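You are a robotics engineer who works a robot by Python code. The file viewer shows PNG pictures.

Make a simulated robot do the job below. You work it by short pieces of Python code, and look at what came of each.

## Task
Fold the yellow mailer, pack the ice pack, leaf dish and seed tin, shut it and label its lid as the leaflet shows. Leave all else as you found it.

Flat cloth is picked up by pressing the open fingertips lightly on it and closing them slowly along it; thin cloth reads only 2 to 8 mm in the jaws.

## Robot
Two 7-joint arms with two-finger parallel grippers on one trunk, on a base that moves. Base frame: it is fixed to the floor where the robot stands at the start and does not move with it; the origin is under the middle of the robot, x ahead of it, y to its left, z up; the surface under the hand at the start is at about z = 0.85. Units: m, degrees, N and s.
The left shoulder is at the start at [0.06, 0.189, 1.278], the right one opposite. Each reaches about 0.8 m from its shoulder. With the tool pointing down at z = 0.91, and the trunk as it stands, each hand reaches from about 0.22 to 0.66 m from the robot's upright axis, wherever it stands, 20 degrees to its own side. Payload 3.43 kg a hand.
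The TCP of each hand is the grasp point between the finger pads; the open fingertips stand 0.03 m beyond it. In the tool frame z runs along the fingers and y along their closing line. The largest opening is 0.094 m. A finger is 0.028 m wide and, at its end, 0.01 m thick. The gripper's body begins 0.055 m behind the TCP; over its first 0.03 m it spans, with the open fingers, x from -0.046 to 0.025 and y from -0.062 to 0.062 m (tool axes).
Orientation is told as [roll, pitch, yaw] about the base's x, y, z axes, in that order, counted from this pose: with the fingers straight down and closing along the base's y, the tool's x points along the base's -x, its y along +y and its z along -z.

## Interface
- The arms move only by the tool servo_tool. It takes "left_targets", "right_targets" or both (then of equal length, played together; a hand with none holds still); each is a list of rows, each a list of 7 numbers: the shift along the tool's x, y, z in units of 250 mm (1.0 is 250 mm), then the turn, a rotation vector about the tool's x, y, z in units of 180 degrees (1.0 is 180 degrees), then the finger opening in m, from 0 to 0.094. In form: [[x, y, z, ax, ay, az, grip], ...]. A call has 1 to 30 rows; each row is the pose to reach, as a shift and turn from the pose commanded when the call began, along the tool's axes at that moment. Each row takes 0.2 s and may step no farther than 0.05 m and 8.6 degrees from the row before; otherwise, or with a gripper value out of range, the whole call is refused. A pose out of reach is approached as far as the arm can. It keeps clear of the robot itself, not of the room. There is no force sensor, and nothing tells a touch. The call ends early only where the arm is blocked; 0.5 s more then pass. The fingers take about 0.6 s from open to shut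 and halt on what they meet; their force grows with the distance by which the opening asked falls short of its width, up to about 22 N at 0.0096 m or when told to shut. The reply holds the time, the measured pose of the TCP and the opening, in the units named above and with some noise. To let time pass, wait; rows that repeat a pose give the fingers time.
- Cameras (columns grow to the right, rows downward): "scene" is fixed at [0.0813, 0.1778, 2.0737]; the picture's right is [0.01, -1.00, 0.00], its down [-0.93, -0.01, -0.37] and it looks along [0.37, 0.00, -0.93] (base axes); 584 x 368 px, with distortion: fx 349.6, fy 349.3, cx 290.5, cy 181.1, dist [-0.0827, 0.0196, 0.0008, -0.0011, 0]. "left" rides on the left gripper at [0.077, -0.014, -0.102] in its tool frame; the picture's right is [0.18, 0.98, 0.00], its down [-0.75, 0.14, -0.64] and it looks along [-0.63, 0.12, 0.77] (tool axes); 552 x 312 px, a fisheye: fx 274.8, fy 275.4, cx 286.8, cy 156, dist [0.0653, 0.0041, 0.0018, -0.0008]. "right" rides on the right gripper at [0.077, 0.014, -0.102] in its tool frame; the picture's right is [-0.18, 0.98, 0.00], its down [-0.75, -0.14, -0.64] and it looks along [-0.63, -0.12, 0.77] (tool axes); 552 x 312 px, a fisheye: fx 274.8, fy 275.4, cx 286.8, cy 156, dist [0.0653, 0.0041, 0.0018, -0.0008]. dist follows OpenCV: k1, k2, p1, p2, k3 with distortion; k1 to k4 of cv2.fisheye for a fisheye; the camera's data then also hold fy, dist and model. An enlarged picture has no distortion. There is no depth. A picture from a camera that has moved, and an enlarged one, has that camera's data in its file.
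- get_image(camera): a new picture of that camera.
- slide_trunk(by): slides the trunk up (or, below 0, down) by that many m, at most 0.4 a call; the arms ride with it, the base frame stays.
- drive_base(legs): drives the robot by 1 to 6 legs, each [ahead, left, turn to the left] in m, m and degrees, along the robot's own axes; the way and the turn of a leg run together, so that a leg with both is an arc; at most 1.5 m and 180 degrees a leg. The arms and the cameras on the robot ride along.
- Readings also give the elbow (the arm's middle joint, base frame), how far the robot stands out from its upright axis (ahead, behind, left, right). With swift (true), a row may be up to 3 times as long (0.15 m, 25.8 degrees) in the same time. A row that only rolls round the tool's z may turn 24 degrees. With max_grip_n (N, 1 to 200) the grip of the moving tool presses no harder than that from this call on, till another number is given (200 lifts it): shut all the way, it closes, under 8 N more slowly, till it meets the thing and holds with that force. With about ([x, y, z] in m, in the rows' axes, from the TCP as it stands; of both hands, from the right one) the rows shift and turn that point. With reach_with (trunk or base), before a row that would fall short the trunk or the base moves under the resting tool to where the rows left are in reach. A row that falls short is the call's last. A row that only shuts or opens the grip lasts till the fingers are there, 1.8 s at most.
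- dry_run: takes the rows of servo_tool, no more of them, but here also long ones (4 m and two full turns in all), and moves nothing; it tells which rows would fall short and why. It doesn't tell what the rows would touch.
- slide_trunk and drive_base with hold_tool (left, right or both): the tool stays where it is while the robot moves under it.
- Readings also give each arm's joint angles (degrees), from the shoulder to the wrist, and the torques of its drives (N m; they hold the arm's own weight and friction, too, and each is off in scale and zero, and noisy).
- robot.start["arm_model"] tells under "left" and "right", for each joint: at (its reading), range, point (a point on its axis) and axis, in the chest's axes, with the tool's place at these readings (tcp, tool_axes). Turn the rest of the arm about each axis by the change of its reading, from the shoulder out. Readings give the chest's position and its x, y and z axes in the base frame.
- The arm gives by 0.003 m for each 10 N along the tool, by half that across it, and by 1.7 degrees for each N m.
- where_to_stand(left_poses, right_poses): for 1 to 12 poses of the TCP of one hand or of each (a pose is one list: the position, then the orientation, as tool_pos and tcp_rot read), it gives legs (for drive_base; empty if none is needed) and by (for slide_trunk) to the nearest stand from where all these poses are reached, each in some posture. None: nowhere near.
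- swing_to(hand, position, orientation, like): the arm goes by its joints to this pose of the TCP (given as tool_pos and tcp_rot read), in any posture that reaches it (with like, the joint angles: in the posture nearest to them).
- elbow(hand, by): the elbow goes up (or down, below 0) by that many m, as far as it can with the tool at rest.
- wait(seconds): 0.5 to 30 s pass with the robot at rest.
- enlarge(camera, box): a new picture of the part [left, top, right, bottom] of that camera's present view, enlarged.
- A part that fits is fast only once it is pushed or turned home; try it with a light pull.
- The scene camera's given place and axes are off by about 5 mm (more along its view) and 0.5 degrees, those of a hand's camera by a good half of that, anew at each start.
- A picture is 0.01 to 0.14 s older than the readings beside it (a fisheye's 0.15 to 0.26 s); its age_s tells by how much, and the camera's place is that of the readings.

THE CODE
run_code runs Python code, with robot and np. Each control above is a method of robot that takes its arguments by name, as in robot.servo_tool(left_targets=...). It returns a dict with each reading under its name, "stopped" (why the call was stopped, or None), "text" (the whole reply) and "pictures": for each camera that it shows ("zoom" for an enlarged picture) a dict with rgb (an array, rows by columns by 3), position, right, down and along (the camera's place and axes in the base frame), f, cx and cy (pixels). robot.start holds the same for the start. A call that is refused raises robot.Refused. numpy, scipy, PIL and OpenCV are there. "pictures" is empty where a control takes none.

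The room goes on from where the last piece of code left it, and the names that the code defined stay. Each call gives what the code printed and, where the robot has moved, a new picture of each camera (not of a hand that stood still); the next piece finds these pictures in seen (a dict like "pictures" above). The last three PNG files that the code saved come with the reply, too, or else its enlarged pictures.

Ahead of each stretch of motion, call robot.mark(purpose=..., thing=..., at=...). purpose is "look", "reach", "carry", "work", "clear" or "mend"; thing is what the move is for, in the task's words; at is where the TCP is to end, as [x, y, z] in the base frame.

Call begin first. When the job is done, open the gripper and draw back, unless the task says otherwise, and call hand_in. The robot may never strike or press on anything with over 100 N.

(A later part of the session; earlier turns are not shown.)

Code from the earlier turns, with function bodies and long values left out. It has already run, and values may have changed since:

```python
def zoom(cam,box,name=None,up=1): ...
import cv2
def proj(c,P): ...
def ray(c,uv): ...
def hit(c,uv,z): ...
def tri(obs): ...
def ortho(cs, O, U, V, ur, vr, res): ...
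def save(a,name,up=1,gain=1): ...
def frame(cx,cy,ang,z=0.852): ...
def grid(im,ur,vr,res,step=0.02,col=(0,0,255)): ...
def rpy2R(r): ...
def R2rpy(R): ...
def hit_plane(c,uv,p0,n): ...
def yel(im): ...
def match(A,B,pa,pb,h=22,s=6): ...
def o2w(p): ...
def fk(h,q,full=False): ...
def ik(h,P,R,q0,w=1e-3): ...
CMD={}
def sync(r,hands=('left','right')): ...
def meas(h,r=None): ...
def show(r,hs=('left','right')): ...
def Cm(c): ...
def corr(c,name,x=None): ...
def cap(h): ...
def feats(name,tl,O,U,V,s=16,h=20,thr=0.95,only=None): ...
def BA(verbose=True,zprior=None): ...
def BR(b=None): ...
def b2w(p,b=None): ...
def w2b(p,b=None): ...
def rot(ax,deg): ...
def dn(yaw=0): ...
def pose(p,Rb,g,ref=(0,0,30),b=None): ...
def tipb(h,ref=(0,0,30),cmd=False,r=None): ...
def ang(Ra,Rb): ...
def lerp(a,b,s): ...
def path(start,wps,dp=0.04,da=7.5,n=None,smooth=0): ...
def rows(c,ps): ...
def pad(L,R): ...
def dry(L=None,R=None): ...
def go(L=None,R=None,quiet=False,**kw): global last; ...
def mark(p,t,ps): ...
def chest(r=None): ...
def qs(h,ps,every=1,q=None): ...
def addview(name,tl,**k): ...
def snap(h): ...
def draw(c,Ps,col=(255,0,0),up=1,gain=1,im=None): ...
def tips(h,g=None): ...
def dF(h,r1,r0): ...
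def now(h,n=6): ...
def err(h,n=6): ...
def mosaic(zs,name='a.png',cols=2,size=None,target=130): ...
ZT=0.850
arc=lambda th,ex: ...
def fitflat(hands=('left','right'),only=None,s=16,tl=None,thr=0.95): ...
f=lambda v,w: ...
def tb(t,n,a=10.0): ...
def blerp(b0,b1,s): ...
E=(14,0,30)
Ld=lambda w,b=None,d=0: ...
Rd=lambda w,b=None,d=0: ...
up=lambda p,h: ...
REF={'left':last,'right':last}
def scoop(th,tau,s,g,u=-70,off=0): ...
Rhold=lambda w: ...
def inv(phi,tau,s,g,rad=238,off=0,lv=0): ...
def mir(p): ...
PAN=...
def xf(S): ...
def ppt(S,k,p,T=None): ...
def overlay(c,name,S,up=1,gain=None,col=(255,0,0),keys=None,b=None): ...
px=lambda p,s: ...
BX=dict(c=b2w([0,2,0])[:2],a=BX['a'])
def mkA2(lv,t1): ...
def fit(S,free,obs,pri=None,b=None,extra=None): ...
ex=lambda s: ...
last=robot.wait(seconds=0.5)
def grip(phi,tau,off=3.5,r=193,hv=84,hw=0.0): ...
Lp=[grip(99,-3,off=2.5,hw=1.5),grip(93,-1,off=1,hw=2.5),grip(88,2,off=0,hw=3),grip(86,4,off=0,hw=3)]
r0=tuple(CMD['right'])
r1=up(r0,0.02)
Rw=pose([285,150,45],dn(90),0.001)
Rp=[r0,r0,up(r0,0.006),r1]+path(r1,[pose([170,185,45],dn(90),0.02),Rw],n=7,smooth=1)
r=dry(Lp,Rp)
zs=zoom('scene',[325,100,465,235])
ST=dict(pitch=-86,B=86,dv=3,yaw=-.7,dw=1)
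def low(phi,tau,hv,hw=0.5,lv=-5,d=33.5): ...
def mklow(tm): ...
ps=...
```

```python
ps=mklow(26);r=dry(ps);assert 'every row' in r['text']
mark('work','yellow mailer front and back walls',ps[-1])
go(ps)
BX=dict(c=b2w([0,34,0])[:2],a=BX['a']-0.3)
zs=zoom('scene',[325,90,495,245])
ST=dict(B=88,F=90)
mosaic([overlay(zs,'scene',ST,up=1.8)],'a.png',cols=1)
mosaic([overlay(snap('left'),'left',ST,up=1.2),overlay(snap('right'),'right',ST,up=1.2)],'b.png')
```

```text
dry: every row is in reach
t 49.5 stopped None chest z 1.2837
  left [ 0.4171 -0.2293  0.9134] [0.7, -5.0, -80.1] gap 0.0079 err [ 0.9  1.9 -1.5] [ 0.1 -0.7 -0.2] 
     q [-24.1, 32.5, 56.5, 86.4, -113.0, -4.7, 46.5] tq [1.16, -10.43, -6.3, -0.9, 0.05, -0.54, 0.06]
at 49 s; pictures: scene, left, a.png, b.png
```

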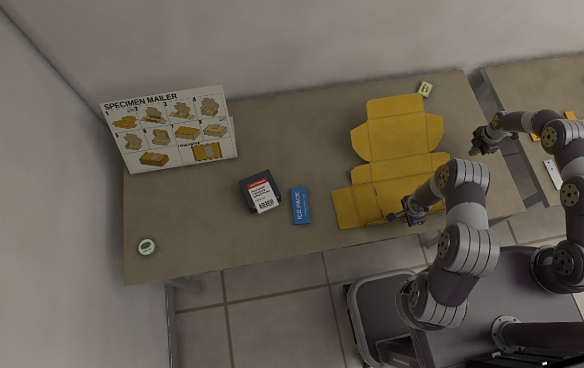

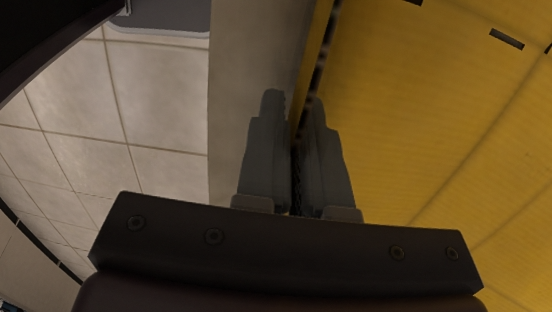

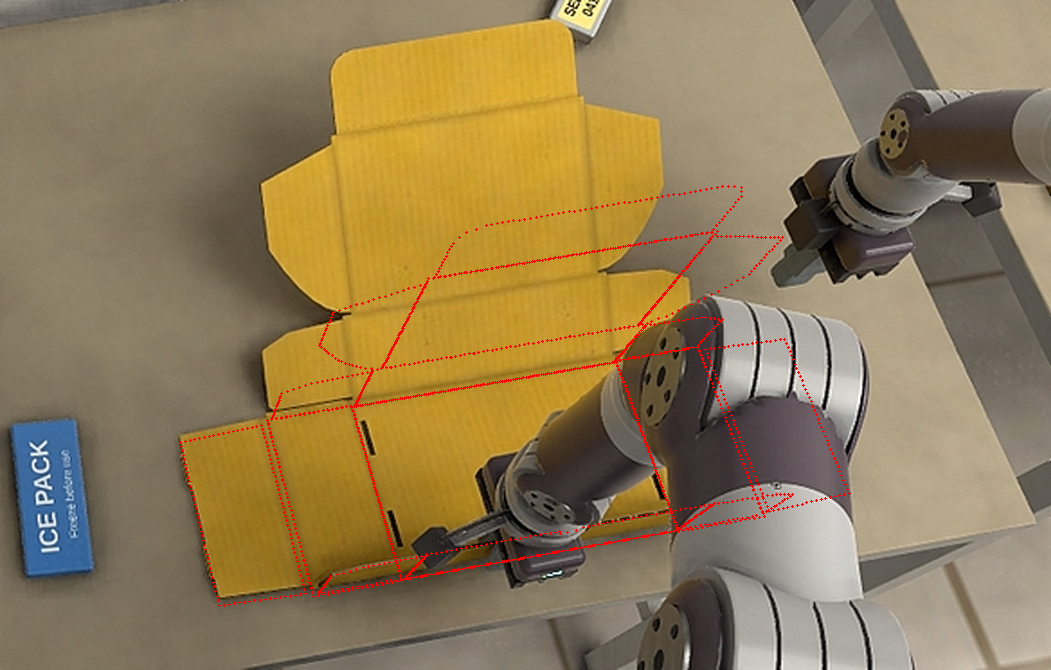

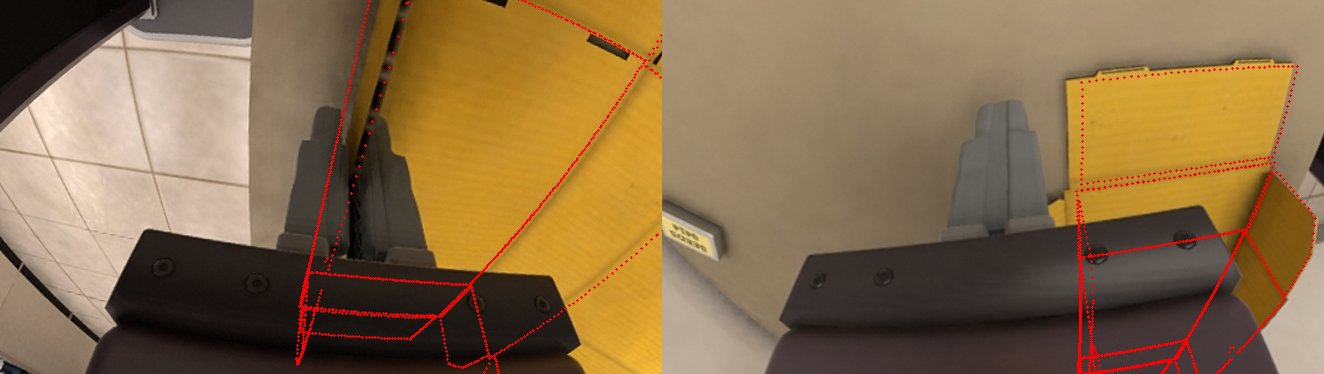

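```python
zr=snap('right')
obs=[(zs,'scene',px(p,1.8),k,q_) for p,k,q_ in(((179,435),'IL',(-283,75.4,2)),((218,597),'IL',(-283,-75.4,2)),((261,184),'wL',(-181.5,286,2)),((332,137),'lid',(-114,316.4,2)),((582,96),'lid',(114,316.4,2)),((659,118),'wR',(181.5,286,2)),((263,350),'eBL',(-198.5,139.6,2)),((350,314),'B',(-116,159,2)),((600,271),'B',(116,159,2)),((356,400),'base',(-123,83,2)),((349,49),'tuck',(-90,387,2)),((550,19),'tuck',(90,387,2)))]
obs+=[(zr,'right',px(np.array(p)-[662,0],1.2),k,q_) for p,k,q_ in(((1066,81),'IR',(283,75.4,2)),((1294,63),'IR',(283,-75.4,2)))]
ST=fit(dict(B=25,F=90),['du','dv','dw','yaw','pitch','B','lid','tuck'],obs,extra=lambda s:[(ppt(s,'base',(0,-81))[0,2]-1)*2])
mosaic([overlay(zs,'scene',ST,up=1.4)],'a.png',cols=1)
```

```text
{'du': 1.9, 'dv': 6.4, 'dw': -0.4, 'yaw': 0.2, 'pitch': -0.2, 'B': 31.4, 'lid': 0.7, 'tuck': 0.4} res [1.5 2.  0.8 0.7 0.4 0.9 0.3 0.4 0.7 3.9 1.1 0.5 1.7 1.9]
at 49 s; pictures: a.png
```

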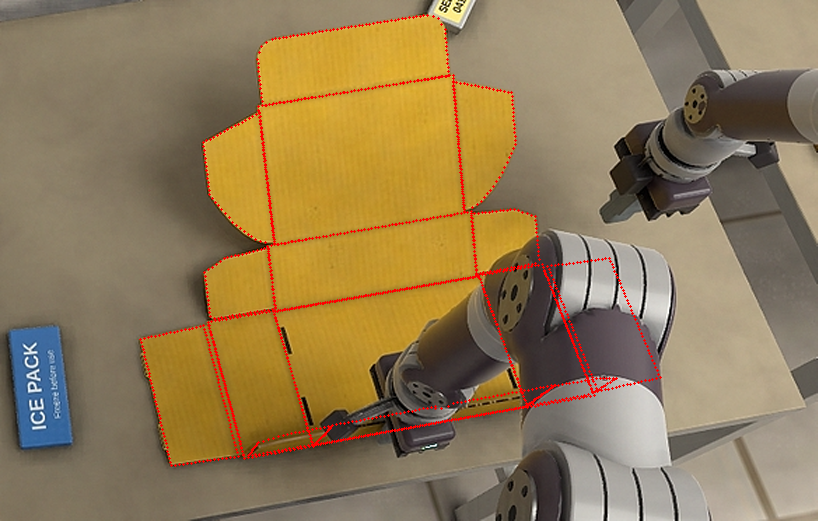

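```python
BX=dict(c=b2w([1.9,6.4,0])[:2],a=BX['a']+0.2)
print(tipb('left'),tipb('left',cmd=True))
c0=CMD['left'];mark('look','yellow mailer front wall',c0)
go([(c0[0],c0[1],0.05),(c0[0],c0[1],0.094)])
zs=zoom('scene',[325,90,495,245]);zl=snap('left');zr=snap('right')
ST=dict(B=31.4,F=70)
mosaic([overlay(zl,'left',ST,up=1.2),overlay(zr,'right',ST,up=1.2)],'b.png')
```

```text
[-51.5373 -85.9422  33.5164] [-49.7809 -87.477   35.    ]
t 50.6 stopped None chest z 1.2837
  left [ 0.4165 -0.2303  0.9143] [0.1, -4.8, -80.2] gap 0.094 err [ 0.3  0.9 -0.6] [ 0.2 -0.1 -0.3] 
     q [-24.3, 34.2, 53.8, 88.0, -113.6, -4.7, 47.2] tq [0.92, -11.31, -6.87, -1.08, -0.03, -0.17, -0.04]
at 51 s; pictures: scene, left, b.png
```

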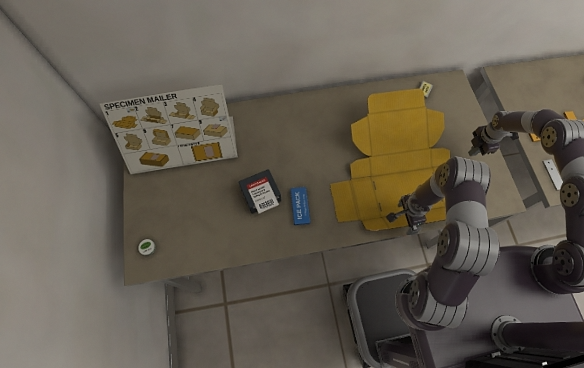

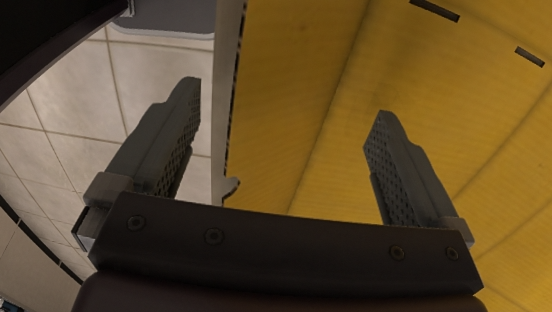

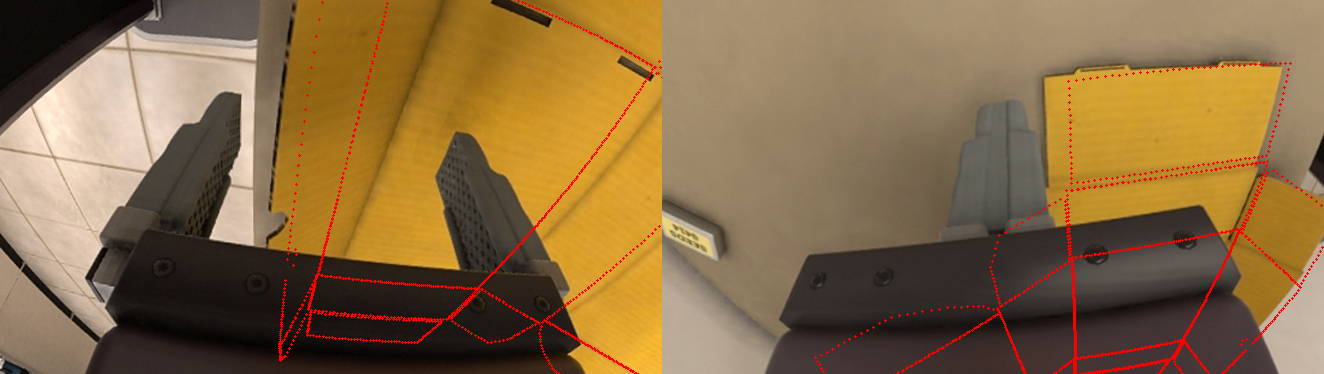

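```python
def refit_base(hands=('scene',),s=50):
    global BX
    o=fitflat(hands,only=lambda q:abs(q[1])<0.07 or (abs(q[1])<0.09 and abs(q[0])>0.25),s=s,thr=0.93);return o
o=refit_base(('scene','left','right'))
BX=o['scene']
ST=dict(B=31.4,F=45)
mosaic([overlay(zl,'left',ST,up=1.2),overlay(zr,'right',ST,up=1.2)],'b.png')
mosaic([overlay(zs,'scene',ST,up=1.8)],'a.png',cols=1)
```

```text
scene 4 [19, 20, 21, 22] res [0.1 0.1 0.2 0.1] shift [ 0.4 19.8] turn -1.62
left 4 [19, 20, 21, 22] res [0.1 0.1 0.2 0.1] shift [-0.5 20.3] turn -1.67
right 6 [11, 13, 39, 40, 41, 42] res [2.8 4.  2.5 2.  0.7 2.7] shift [ 1.9 21.3] turn -2.29
at 51 s; pictures: b.png, a.png
```

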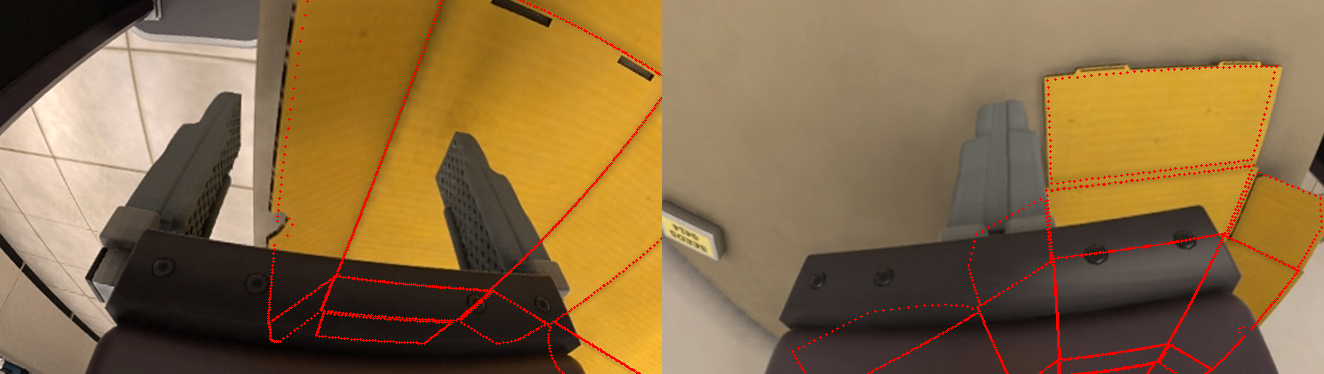

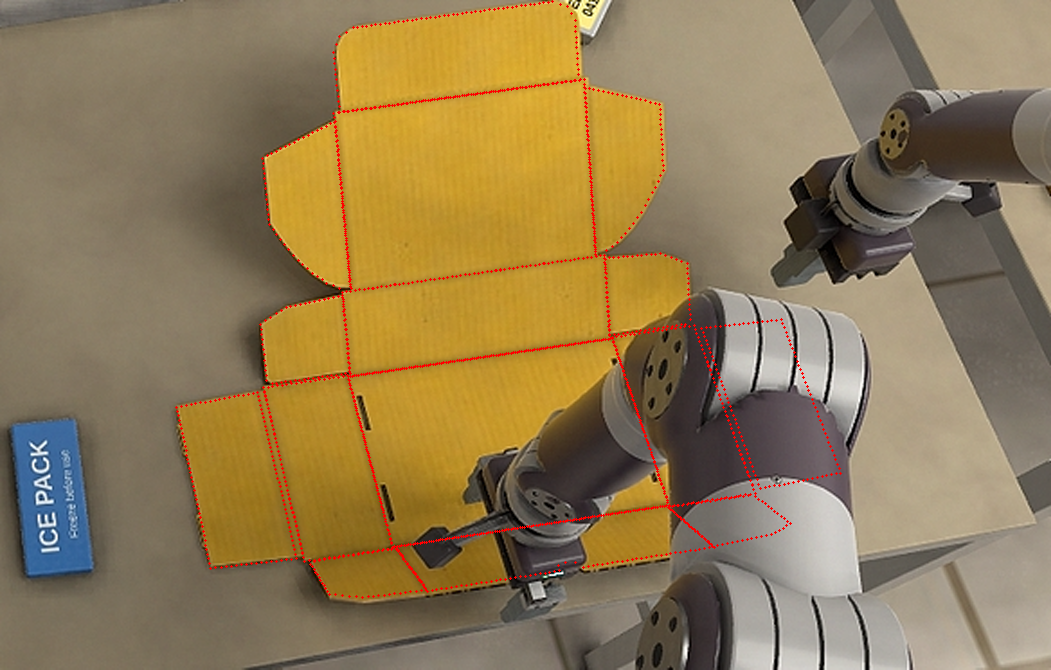

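```python
from matplotlib.path import Path as MP
```

```text
Traceback (most recent call last):
  File "code49", line 1, in <module>
    from matplotlib.path import Path as MP
ModuleNotFoundError: No module named 'matplotlib'
at 51 s; pictures: none, as the robot has not moved
```

```python
SAMP={}
for k,(par,h,ax,pl) in PAN.items():
    P=np.array(pl,np.float32);e=np.vstack([np.linspace(a,b,max(2,int(np.linalg.norm(b-a)/2))) for a,b in zip(P,np.roll(P,-1,0))])
    g=[(x,y) for x in np.arange(P[:,0].min(),P[:,0].max(),3) for y in np.arange(P[:,1].min(),P[:,1].max(),3) if cv2.pointPolygonTest(P,(float(x),float(y)),False)>0]
    SAMP[k]=np.vstack([e,np.array(g).reshape(-1,2)])
def boxes(h,g):
    g=g*500;B={}
    for s,n in((1,'+'),(-1,'-')):
        yy=lambda a,b:sorted((s*(g+a),s*(g+b)))
        B['tip'+n]=[(-14,14),yy(0,10),(9,30)];B['fin'+n]=[(-14,14),yy(-2.5,16),(-28,9)];B['car'+n]=[(-15,15),yy(-1,22),(-55,-28)]
    B['body']=[(-25,25),(-62,62),(-115,-55)];B['motor']=[(-46,-25),(-28,28),(-110,-58)];B['wrist']=[(-42,42),(-42,42),(-240,-115)]
    cy=14 if h=='right' else -14;B['cam']=[(45,108),(cy-22,cy+22),(-135,-88)]
    return B
def clear(h,p,S,keys=None,b=None):
    T=xf(S);out={}
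    loc={k:(b2w(ppt(S,k,SAMP[k],T),b)-p[0])@p[1]*1000 for k in keys or PAN}
    for n,bx in boxes(h,p[2]).items():
        bx=np.array(bx,float);c=bx.mean(1);hw=(bx[:,1]-bx[:,0])/2
        for k,L in loc.items():
            d=np.abs(L-c)-hw;out[n,k]=float((np.linalg.norm(np.maximum(d,0),axis=1)+np.minimum(d.max(1),0)).min())-1
        cor=np.array([[x,y,z] for x in bx[0] for y in bx[1] for z in bx[2]])/1000@p[1].T+p[0];out[n,'table']=float((cor[:,2].min()-ZT)*1000)
    return out
def rep(h,p,S,lim=8,keys=None,b=None):
    o=clear(h,p,S,keys,b);return ' '.join('%s/%s:%.0f'%(a,k,v) for (a,k),v in sorted(o.items(),key=lambda t:t[1]) if v<lim)
def aim(d,xh):
    d=np.array(d,float);d/=np.linalg.norm(d);x=np.array(xh,float);x-=d*(x@d);x/=np.linalg.norm(x);return np.c_[x,np.cross(d,x),d]
def onlid(B,u,r): t=np.radians(B);return np.array([u,81+r*np.cos(t),1+r*np.sin(t)]),np.array([0,np.sin(t),-np.cos(t)])
def touch(h,mk,S,keys,parts=('tip+','tip-','fin+','fin-'),rng=(-5,60)):
    # smallest offset along mk(offset) at which the fingers are just clear
    for o in np.arange(rng[1],rng[0],-1.0):
        c=clear(h,mk(o),S,keys)
        if min(v for (a,k),v in c.items() if a in parts and k!='table')<0: return mk(o+0.5)
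    return None
KB=[(31,(-.66,.55,-.50),158,166),(42,(-.64,.48,-.58),156,170),(54,(-.60,.40,-.68),155,174),(66,(-.54,.30,-.78),155,178),(78,(-.46,.2,-.86),155,180),(90,(-.38,.12,-.92),155,180),(102,(-.34,.08,-.94),152,175),(114,(-.3,.05,-.95),142,163),(126,(-.25,.0,-.96),125,145),(138,(-.2,0,-.97),105,120),(150,(-.12,0,-1),88,92),(160,(-.06,0,-1),76,72),(167,(0,0,-1),70,62),(172,(0,0,-1),70,60)]
PB=[]
for B,d,u,r_ in KB:
    Rb=aim(d,(1,0.2,0));P,n=onlid(B,u,r_);S=dict(B=B,F=42 if B<165 else 25)
    p=touch('right',lambda o:pose(P+n*o,Rb,0.001),S,['B','lid','wR']);PB.append(p)
    print(B,w2b(p[0]+p[1]@[0,0,.03]).round(0),rep('right',p,S,12))
```

```text
31 [158. 251.  40.] fin-/wR:0 car-/wR:2 car+/wR:5 fin+/wR:5
42 [156. 244.  74.] car-/wR:-2 fin-/wR:0 car+/wR:1 fin+/wR:2
54 [155. 229. 109.] car+/wR:-1 car-/wR:-0 fin+/wR:-0 fin-/wR:4
66 [155. 200. 143.] car+/wR:-4 fin+/wR:-0 fin-/wR:10 car-/wR:11
78 [155. 154. 169.] fin+/wR:0 car+/wR:11
90 [155. 105. 181.] fin+/wR:0 tip+/wR:7
102 [152.  61. 176.] fin+/wR:-0 tip+/wR:3
114 [142.  25. 155.] tip+/wR:-0 fin+/wR:1 tip-/wR:10
126 [125.   3. 124.] tip+/wR:-0 tip+/lid:-0 fin+/wR:7 tip-/lid:9 tip-/wR:9 fin+/lid:9
138 [105.  -2.  88.] tip+/wR:0 tip+/lid:0 tip-/lid:8 tip-/wR:8 fin+/wR:11 fin+/lid:11
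150 [88.  5. 53.] tip+/lid:0 tip-/lid:6 tip+/wR:9 tip-/B:11
160 [76. 15. 30.] tip+/lid:-0 tip+/B:1 tip-/B:4 tip-/lid:4
167 [70. 21. 18.] tip+/B:-0 tip+/lid:2 tip-/B:2
172 [70. 22. 12.] tip+/B:-0 tip-/B:1 tip+/lid:3 tip+/base:10 tip-/base:10 tip+/table:12 tip-/table:12
at 51 s; pictures: none, as the robot has not moved
```

```python
def edgepose(B,d,r_,s=28):
    Rb=aim(d,(1,0.2,0));C,n=onlid(B,181.5,r_);t=np.radians(B);e=np.array([0,np.cos(t),np.sin(t)]);m=np.cross(Rb[:,2],e);m/=np.linalg.norm(m);m*=np.sign(m@n)
    return touch('right',lambda o:pose(C+m*o+Rb[:,2]*s,Rb,0.001),dict(B=B),['B','lid','wR'],rng=(-5,35))
PB=[edgepose(B,d,r_,s) for B,d,r_,s in((31,(-.66,.55,-.50),165,28),(41,(-.64,.48,-.58),172,30),(52,(-.60,.40,-.68),180,32),(64,(-.54,.30,-.78),190,36))]
for p,B in zip(PB,(31,41,52,64)): print(B,w2b(p[0]+p[1]@[0,0,.03]).round(0),rep('right',p,dict(B=B),12))
KB=[(77,(-.46,.2,-.86),160,172),(90,(-.38,.12,-.92),157,176),(102,(-.34,.08,-.94),152,175),(114,(-.3,.05,-.95),142,163),(126,(-.25,.0,-.96),125,145),(138,(-.2,0,-.97),105,120),(150,(-.12,0,-1),88,92),(160,(-.06,0,-1),76,72),(167,(0,0,-1),70,62)]
for B,d,u,r_ in KB:
    Rb=aim(d,(1,0.2,0));P,n=onlid(B,u,r_);S=dict(B=B,F=42 if B<165 else 25)
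    PB.append(touch('right',lambda o:pose(P+n*o,Rb,0.001),S,['B','lid','wR']))
p0=PB[0];ent=(p0[0]+[0,0,-0.007],p0[1],0.001);pre=(ent[0]-p0[1][:,2]*0.045,p0[1],0.001)
for p in(pre,ent): print(w2b(p[0]+p[1]@[0,0,.03]).round(0),rep('right',p,dict(B=31.4),25))
hd=np.radians(last['robot x, y, heading'][2]);FW=np.array([np.cos(hd),np.sin(hd),0])
sh=lambda p,d:(p[0]-FW*d,p[1],p[2])
Lhold=lambda w:pose([-222,0,w],rot('v',-10)@dn(-90),0.07,ref=E)
for d in(0,0.05):
    Rp=path(CMD['right'],[sh(pre,d)],n=8)+[sh(p,d) for p in [ent]+PB]
    dry([up(CMD['left'],.03),sh(Lhold(30),d),sh(Lhold(0),d)],Rp)
qs('right',Rp,2);print(tipb('right'),w2b([0.0918,-0.3347,0]))
for B in(100,130,150,167): print(B,rep('left',Lhold(2),dict(B=B,F=42),25,keys=['B','lid','wL','eBL','eFL','tuck']))
```

```text
31 [177. 245.  61.] fin-/wR:-0 fin+/wR:5 tip-/wR:5 tip+/wR:9
41 [175. 233.  88.] fin-/wR:-0 fin+/wR:2 tip-/wR:7 tip+/wR:8
52 [174. 212. 115.] fin+/wR:-0 fin-/wR:0 tip+/wR:6 tip-/wR:8
64 [176. 186. 138.] fin+/wR:-0 fin-/wR:3 tip+/wR:7
[207. 220.  76.] tip-/wR:14 tip+/wR:14
[177. 245.  54.] fin-/wR:5 fin+/wR:10 tip-/wR:12 tip+/wR:16 car+/wR:24 car-/wR:24
dry: right hand would fall short: row 8, 9, 10, 11 (row 8: joint 4, 7 at its end (1 is at the shoulder); short by 0.012 m and 8.0 degrees; another posture of the arm reaches the last pose; with reach_with the robot looks for a place from which the rows are in reach)
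dry: right hand would fall short: row 7, 8, 9, 10, 11, 12 (row 7: joint 4, 7 at its end (1 is at the shoulder); short by 0.003 m and 4.0 degrees; another posture of the arm reaches the last pose; with reach_with the robot looks for a place from which the rows are in reach)
right 0 [  14.   62.   21.   66.   11.   27. -115.] 0.0 0.0
right 2 [  17.   55.   36.   59.   43.   25. -153.] 0.0 0.0
right 4 [  20.   48.   65.   30.   58.   35. -171.] 0.0 0.0
right 6 [  21.   56.   74.    3.   60.   47. -171.] 5.4 4.7
right 7 [  22.   61.   66.    3.   61.   52. -171.] 11.6 9.6
right 8 [  21.   65.   61.    3.   63.   54. -171.] 17.8 14.4
right 9 [  18.   80.   45.    3.   66.   54. -171.] 18.1 12.1
right 10 [  18.   78.   47.    3.   66.   54. -171.] 17.5 12.0
right 11 [  18.   63.   63.    3.   64.   54. -171.] 7.3 5.7
right 12 [  18.   48.   75.    8.   62.   52. -169.] 0.0 0.0
right 14 [  12.   25.   79.   25.   39.   50. -141.] 0.0 0.0
right 16 [   8.   -2.   91.   46.   28.   46. -129.] 0.0 0.0
right 18 [   1.   -3.   94.   55.   25.   36. -120.] 0.0 0.0
right 20 [ -11.   16.   90.   48.   15.   26. -102.] 0.0 0.0
right 22 [-17.  31.  82.  40.  -0.  27. -82.] 0.0 0.0
[279.31    98.9176  44.6001] [   5.0313 -444.8749 -850.    ]
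100 tip+/table:2 tip-/table:2 car+/eBL:15 wrist/wL:15 fin+/eBL:19 fin+/table:23 fin-/table:23 body/wL:25
130 motor/wL:-2 fin+/eBL:0 tip+/table:2 tip-/table:2 tip+/eBL:10 wrist/wL:10 car+/eBL:18 body/wL:19 fin+/table:23 fin-/table:23
150 tip+/eBL:-2 fin+/eBL:-1 tip+/table:2 tip-/table:2 body/wL:18 car-/wL:22 fin+/table:23 fin-/table:23 fin-/wL:24
167 tip+/eBL:-4 tip+/table:2 tip-/table:2 fin+/eBL:14 fin-/wL:19 tip-/wL:22 fin+/table:23 fin-/table:23
at 51 s; pictures: scene
```

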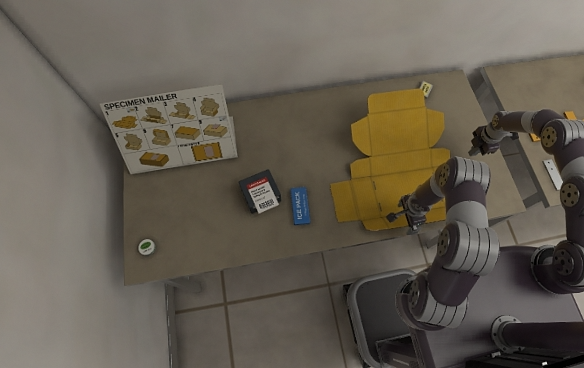

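```python
def edgepose(B,d,xh,u,r_,e,s=28):
    Rb=aim(d,xh);C,n=onlid(B,u,r_);t=np.radians(B);e=np.array([e[0],e[1]*np.cos(t),e[1]*np.sin(t)]);m=np.cross(Rb[:,2],e);m/=np.linalg.norm(m);m*=np.sign(m@n)
    return touch('right',lambda o:pose(C+m*o+Rb[:,2]*s,Rb,0.001),dict(B=B),['B','lid','wR'],rng=(-5,35))
XH=(0.5,-0.85,0)
K1=((31,(-.62,.62,-.48),XH,175,139,(.5,.87),30),(41,(-.62,.53,-.56),XH,179,145,(.4,.9),32),(52,(-.60,.42,-.66),XH,181.5,160,(0,1),34),(64,(-.54,.30,-.78),XH,181.5,180,(0,1),38))
PB=[edgepose(*k) for k in K1]
KB=[(77,(-.46,.2,-.86),160,168,XH),(90,(-.38,.12,-.92),157,176,(.65,-.75,0)),(102,(-.34,.08,-.94),152,175,(.78,-.62,0)),(114,(-.3,.05,-.95),142,163,(.88,-.47,0)),(126,(-.25,.0,-.96),125,145,(.95,-.3,0)),(138,(-.2,0,-.97),105,120,(1,-.2,0)),(150,(-.12,0,-1),88,92,(1,-.1,0)),(160,(-.06,0,-1),76,72,(1,0,0)),(167,(0,0,-1),70,62,(1,0,0))]
for B,d,u,r_,xh in KB:
    Rb=aim(d,xh);P,n=onlid(B,u,r_);S=dict(B=B,F=42 if B<165 else 25)
    PB.append(touch('right',lambda o:pose(P+n*o,Rb,0.001),S,['B','lid','wR']))
BS=[k[0] for k in K1]+[k[0] for k in KB]
for p,B in zip(PB,BS): print(B,w2b(p[0]+p[1]@[0,0,.03]).round(0),rep('right',p,dict(B=B),12))
p0=PB[0];ent=(p0[0]+[0,0,-0.007],p0[1],0.001);pre=(ent[0]-p0[1][:,2]*0.045,p0[1],0.001)
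for p in(pre,ent): print(w2b(p[0]+p[1]@[0,0,.03]).round(0),rep('right',p,dict(B=31.4),25))
Lhold=lambda w:pose([-248,0,w],rot('v',-8)@dn(-90),0.07,ref=E)
for d in(0,0.03,0.06):
    Rp=path(CMD['right'],[sh(pre,d)],n=8)+[sh(p,d) for p in [ent]+PB]
    dry([up(CMD['left'],.03),sh(Lhold(30),d),sh(Lhold(0),d)],Rp)
qs('right',Rp,2)
for B in(100,130,150,167): print(B,rep('left',Lhold(2),dict(B=B,F=42),25,keys=['B','lid','wL','eBL','eFL','tuck']))
```

```text
31 [171. 220.  40.] fin+/wR:-0 cam/IR:9 cam/table:10 tip+/wR:11 fin-/wR:12
41 [175. 211.  64.] fin+/wR:0
52 [175. 203.  97.] fin+/wR:0 tip+/wR:11
64 [175. 183. 127.] fin+/wR:0 car+/wR:5 tip+/wR:9
77 [160. 159. 155.] fin+/wR:0 car+/wR:2 fin-/wR:10 car-/wR:12
90 [157. 107. 177.] fin+/wR:-0 tip+/wR:6 fin-/wR:9
102 [152.  64. 176.] fin+/wR:0 tip+/wR:2 tip-/wR:9 fin-/wR:10
114 [142.  29. 156.] tip+/wR:-0 fin+/wR:2 tip-/wR:7
126 [125.   7. 126.] tip+/wR:-0 fin+/wR:7 tip-/wR:7 tip+/lid:8
138 [105.  -1.  89.] tip+/wR:-0 tip+/lid:-0 tip-/wR:6 tip-/lid:7 fin+/wR:11 fin+/lid:12
150 [88.  5. 53.] tip+/lid:-0 tip-/lid:5 tip-/B:11 tip+/wR:12 tip-/wR:12
160 [76. 15. 30.] tip+/lid:-0 tip+/B:1 tip-/B:3 tip-/lid:6
167 [70. 21. 18.] tip+/B:0 tip-/B:3 tip+/lid:4
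[199. 192.  55.] tip+/wR:14 tip-/wR:22 cam/IR:23 cam/table:25
[171. 220.  33.] cam/table:3 cam/IR:4 fin+/wR:6 tip+/wR:18 fin-/wR:18 tip-/table:18 cam/sR:19 car+/wR:22 cam/SR:22 tip+/table:22 tip-/wR:25
dry: every row is in reach
dry: every row is in reach
dry: every row is in reach
right 0 [  14.   65.   18.   64.    9.   34. -106.] 0.0 0.0
right 2 [  17.   65.   20.   63.   27.   35. -113.] 0.0 0.0
right 4 [  20.   65.   23.   62.   43.   38. -119.] 0.0 0.0
right 6 [  22.   65.   27.   61.   60.   41. -125.] 0.0 0.0
right 8 [  24.   65.   31.   60.   75.   45. -130.] 0.0 0.0
right 10 [  25.   65.   35.   59.   90.   50. -133.] 0.0 0.0
right 12 [  25.   59.   80.    7.   91.   54. -112.] 0.1 0.2
right 14 [  20.   67.   72.    5.   94.   51. -110.] 0.0 0.0
right 16 [ 19.  46.  73.  21.  70.  48. -91.] 0.0 0.0
right 18 [ 12.  25.  71.  39.  43.  46. -67.] 0.0 0.0
right 20 [  8.  -0.  82.  57.  31.  42. -80.] 0.0 0.0
right 22 [  1.  -3.  91.  61.  26.  34. -93.] 0.0 0.0
right 24 [-11.  14.  89.  52.  16.  24. -86.] 0.0 0.0
right 26 [-18.  29.  82.  44.  -0.  25. -70.] 0.0 0.0
100 tip+/table:2 tip-/table:2 fin+/table:23 fin-/table:23
130 tip+/table:2 tip-/table:2 motor/wL:20 fin+/table:23 fin-/table:23 fin+/eBL:25
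150 tip+/table:2 tip-/table:2 tip+/eBL:23 fin+/table:23 fin-/table:23 fin+/eBL:24
167 tip+/table:2 tip-/table:2 tip+/eBL:21 fin+/table:23 fin-/table:23
at 51 s; pictures: scene
```

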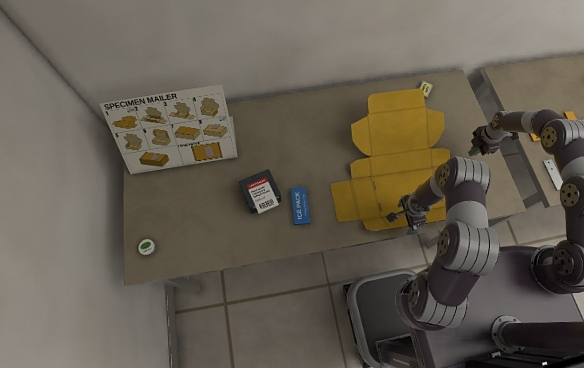

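```python
K1=((31,(-.62,.60,-.50),(-.35,-.94,0),175,139,(.5,.87),33),(41,(-.62,.53,-.56),(-.15,-1,0),179,145,(.4,.9),36),(52,(-.60,.42,-.66),(.1,-1,0),181.5,160,(0,1),38),(64,(-.54,.30,-.78),(.33,-.94,0),181.5,178,(0,1),42))
PB[:4]=[edgepose(*k) for k in K1]
for p,B in zip(PB[:4],BS): print(B,w2b(p[0]+p[1]@[0,0,.03]).round(0),rep('right',p,dict(B=B),20))
p0=PB[0];ent=(p0[0]+[0,0,-0.007],p0[1],0.001);pre=(ent[0]-p0[1][:,2]*0.045,p0[1],0.001)
l0=up(CMD['left'],0.032)
Lp=[l0]+path(l0,[pose([-190,-40,62],rot('v',-7)@dn(-90),0.08,ref=E),Lhold(12)],n=10,smooth=1)+[Lhold(1),Lhold(-5)]
Rp=path(CMD['right'],[pre],n=10)+path(pre,[ent],n=3)
S=dict(B=31.4,F=42)
for p in Rp[5:]: print(rep('right',p,S,15))
for p in Lp[:9]: print('L',rep('left',p,S,10))
r=dry(Lp+[Lp[-1]]*13,Rp+PB);assert 'every row' in r['text']
mark('reach','yellow mailer lid',Rp[-1])
go(Lp,Rp)
mosaic([overlay(snap('left'),'left',S,up=1.2),overlay(snap('right'),'right',S,up=1.2)],'b.png')
```

```text
31 [168. 221.  40.] fin+/wR:-0 tip+/wR:12 fin-/wR:14 tip-/wR:20
41 [172. 213.  61.] fin+/wR:0 tip+/wR:13 fin-/wR:15 car+/wR:19
52 [175. 206.  93.] fin+/wR:-0 fin-/wR:12 tip+/wR:14 car+/wR:15 tip-/wR:19
64 [175. 184. 122.] fin+/wR:0 car+/wR:4 tip+/wR:12 fin-/wR:14 tip-/wR:19












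tip+/wR:14
tip+/wR:11 fin+/wR:14
fin+/wR:6 tip+/wR:11
fin+/wR:6
L 
L 
L 
L 
L 
L 
L 
L 
L 
dry: every row is in reach
t 55.1 stopped None chest z 1.2758
  left [ 0.4967 -0.0264  0.8833] [0.2, -7.6, -81.6] gap 0.0699 err [0.5 2.3 6.6] [ 0.4 -0.1 -0. ] 
     q [10.1, 63.2, 16.1, 87.2, -152.7, -16.6, 51.1] tq [1.71, -5.14, -2.34, -0.19, -0.33, 0.53, 0.04]
  right [ 0.7584 -0.4195  0.8989] [59.5, -10.3, -29.2] gap 0.0 err [-0.5  0.2  1.3] [0.3 0.3 0.2] 
     q [16.9, 89.4, 8.3, 53.7, 99.8, 50.2, -69.0] tq [0.48, -19.5, -7.99, -1.18, 0.57, 0.75, -0.03]
at 55 s; pictures: scene, right, left, b.png
```

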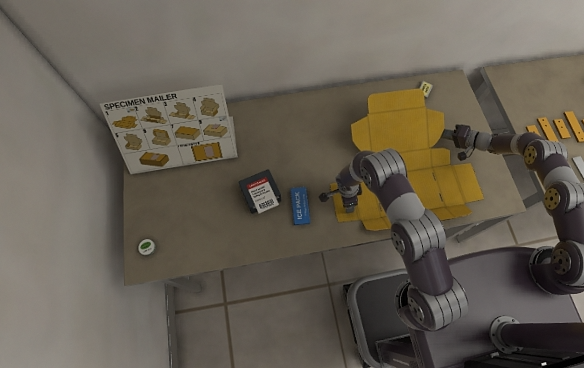

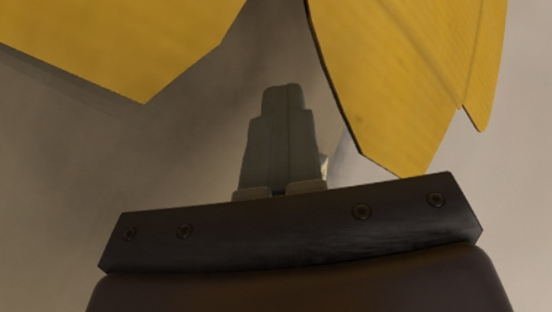

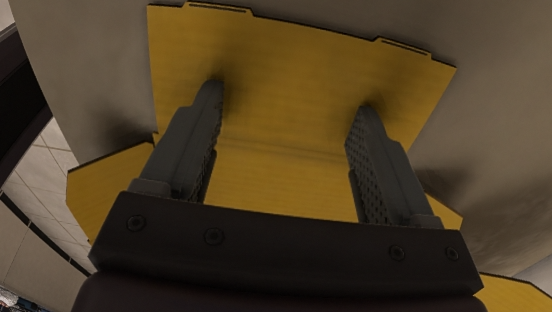

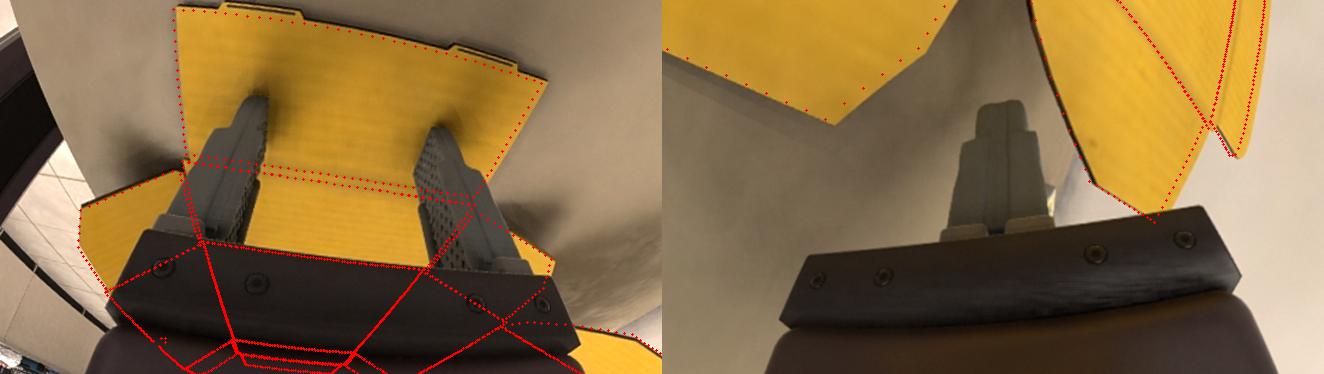

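```python
REF['right']=last
Rp=path(CMD['right'],PB[:9],dp=0.035,da=7)
mark('work','yellow mailer back wall',Rp[-1])
go(None,Rp)
S=dict(B=122,F=42,lid=4)
zs=zoom('scene',[325,110,495,265])
mosaic([overlay(zs,'scene',S,up=1.6)],'a.png',cols=1)
mosaic([overlay(snap('left'),'left',S,up=1.2),overlay(snap('right'),'right',S,up=1.2)],'b.png')
```

```text
t 58.8 stopped None chest z 1.276
  right [ 0.5582 -0.3959  1.0069] [4.8, -14.2, 79.9] gap 0.0 err [ 1.  -1.3  1.6] [0.4 0.1 0.1] 
     q [0.9, 39.6, 20.6, 99.3, 37.6, 24.8, -105.5] tq [-0.87, -12.34, -6.21, 0.0, 0.2, 0.54, -0.04]
at 59 s; pictures: scene, right, a.png, b.png
```

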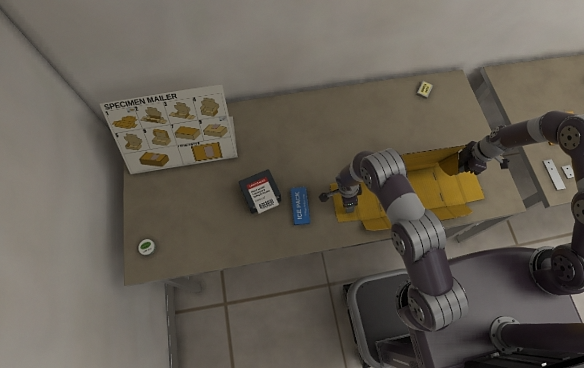

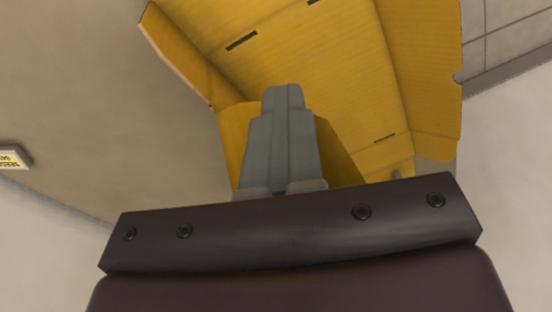

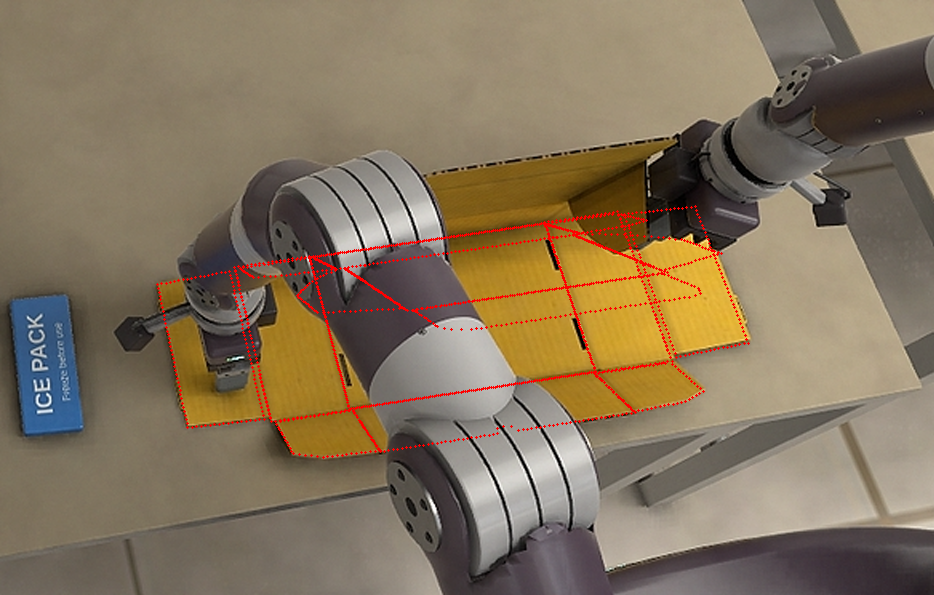

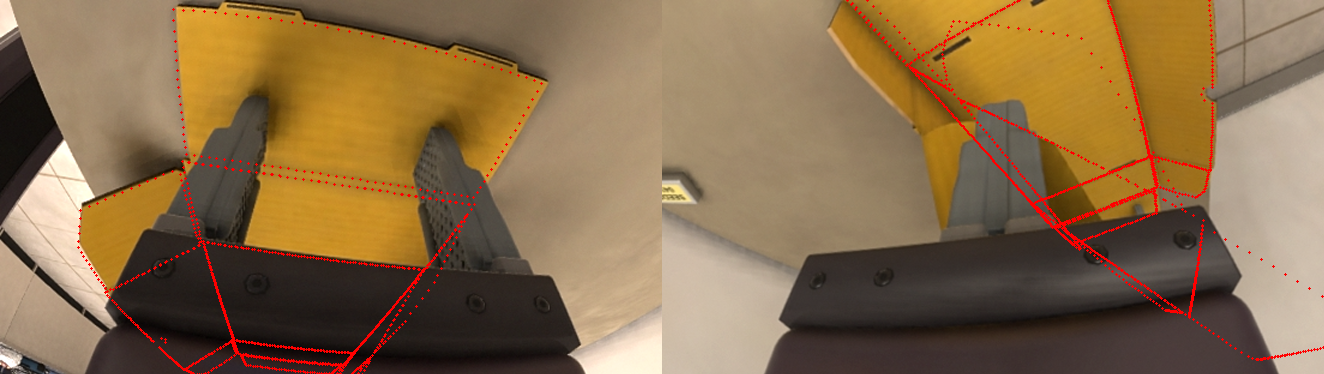

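```python
z1=zoom('scene',[395,130,495,205]);zr=snap('right')
S=dict(B=95,F=42,lid=6,wR=75)
mosaic([overlay(z1,'scene',S,up=1.8)],'a.png',cols=1)
mosaic([overlay(zr,'right',S,up=1.8)],'b.png',cols=1)
print(tipb('right'),last['left_joint torques'],tipb('left',E))
```

```text
[126.2225   7.4566 127.9186] [1.48, -5.28, -2.38, 0.11, -0.23, 0.29, -0.05] [-250.5151    0.9736    1.7295]
at 59 s; pictures: a.png, b.png
```

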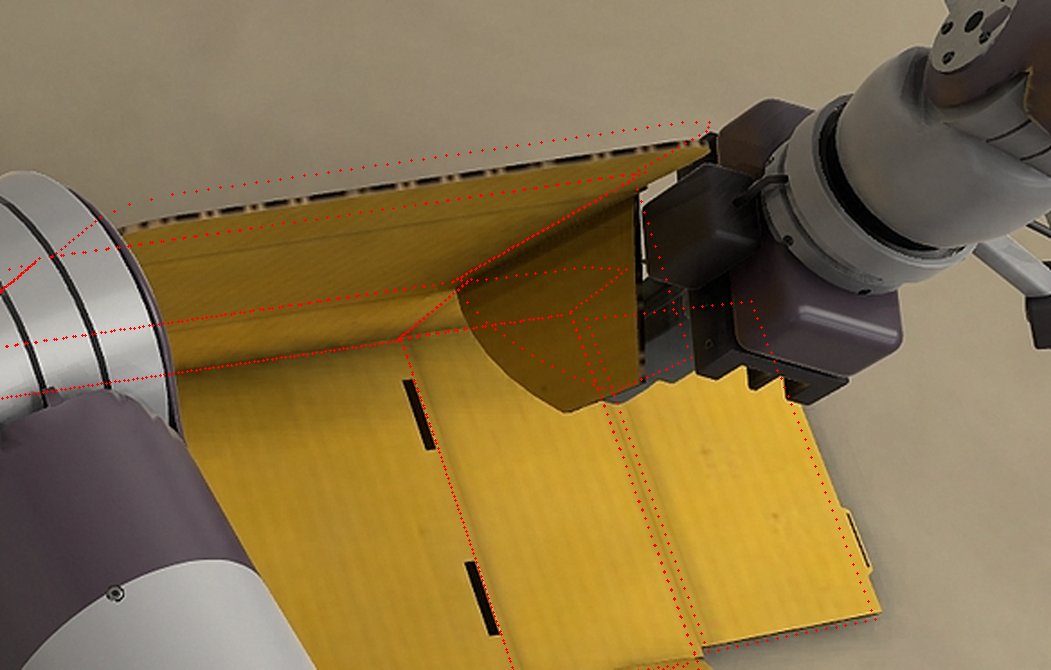

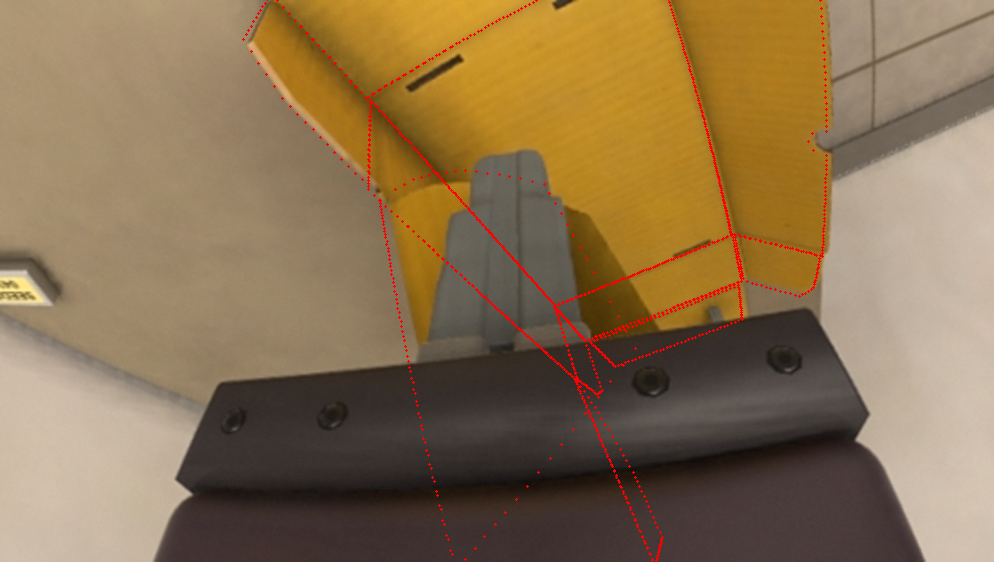

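```python
wp=[pose([136,45,136],aim((-.36,.08,-.93),(.8,-.6,0)),0.001),pose([152,90,130],aim((-.48,.2,-.85),(.55,-.83,0)),0.001),pose([174,128,106],aim((-.60,.34,-.72),(.25,-.97,0)),0.001),pose([190,150,80],aim((-.68,.42,-.6),(0.0,-1,0)),0.001)]
Rp=path(CMD['right'],wp,dp=0.03,smooth=1)
r=dry(None,Rp);assert 'every row' in r['text']
mark('mend','yellow mailer lid',Rp[-1])
go(None,Rp)
z1=zoom('scene',[345,85,495,205]);zr=snap('right')
S=dict(B=40,F=42,lid=2,wR=45)
mosaic([overlay(z1,'scene',S,up=1.8)],'a.png',cols=1)
mosaic([overlay(zr,'right',S,up=1.8)],'b.png',cols=1)
```

```text
dry: every row is in reach
t 62.4 stopped None chest z 1.2748
  right [ 0.6992 -0.4508  0.9471] [51.6, -16.0, -10.7] gap 0.0 err [ 1.3  1.7 -0.9] [0.3 0.1 0.1] 
     q [21.9, 70.4, 17.3, 67.2, 82.5, 52.2, -78.5] tq [0.66, -18.47, -7.7, -0.54, 0.55, 0.73, -0.04]
at 62 s; pictures: scene, right, a.png, b.png
```

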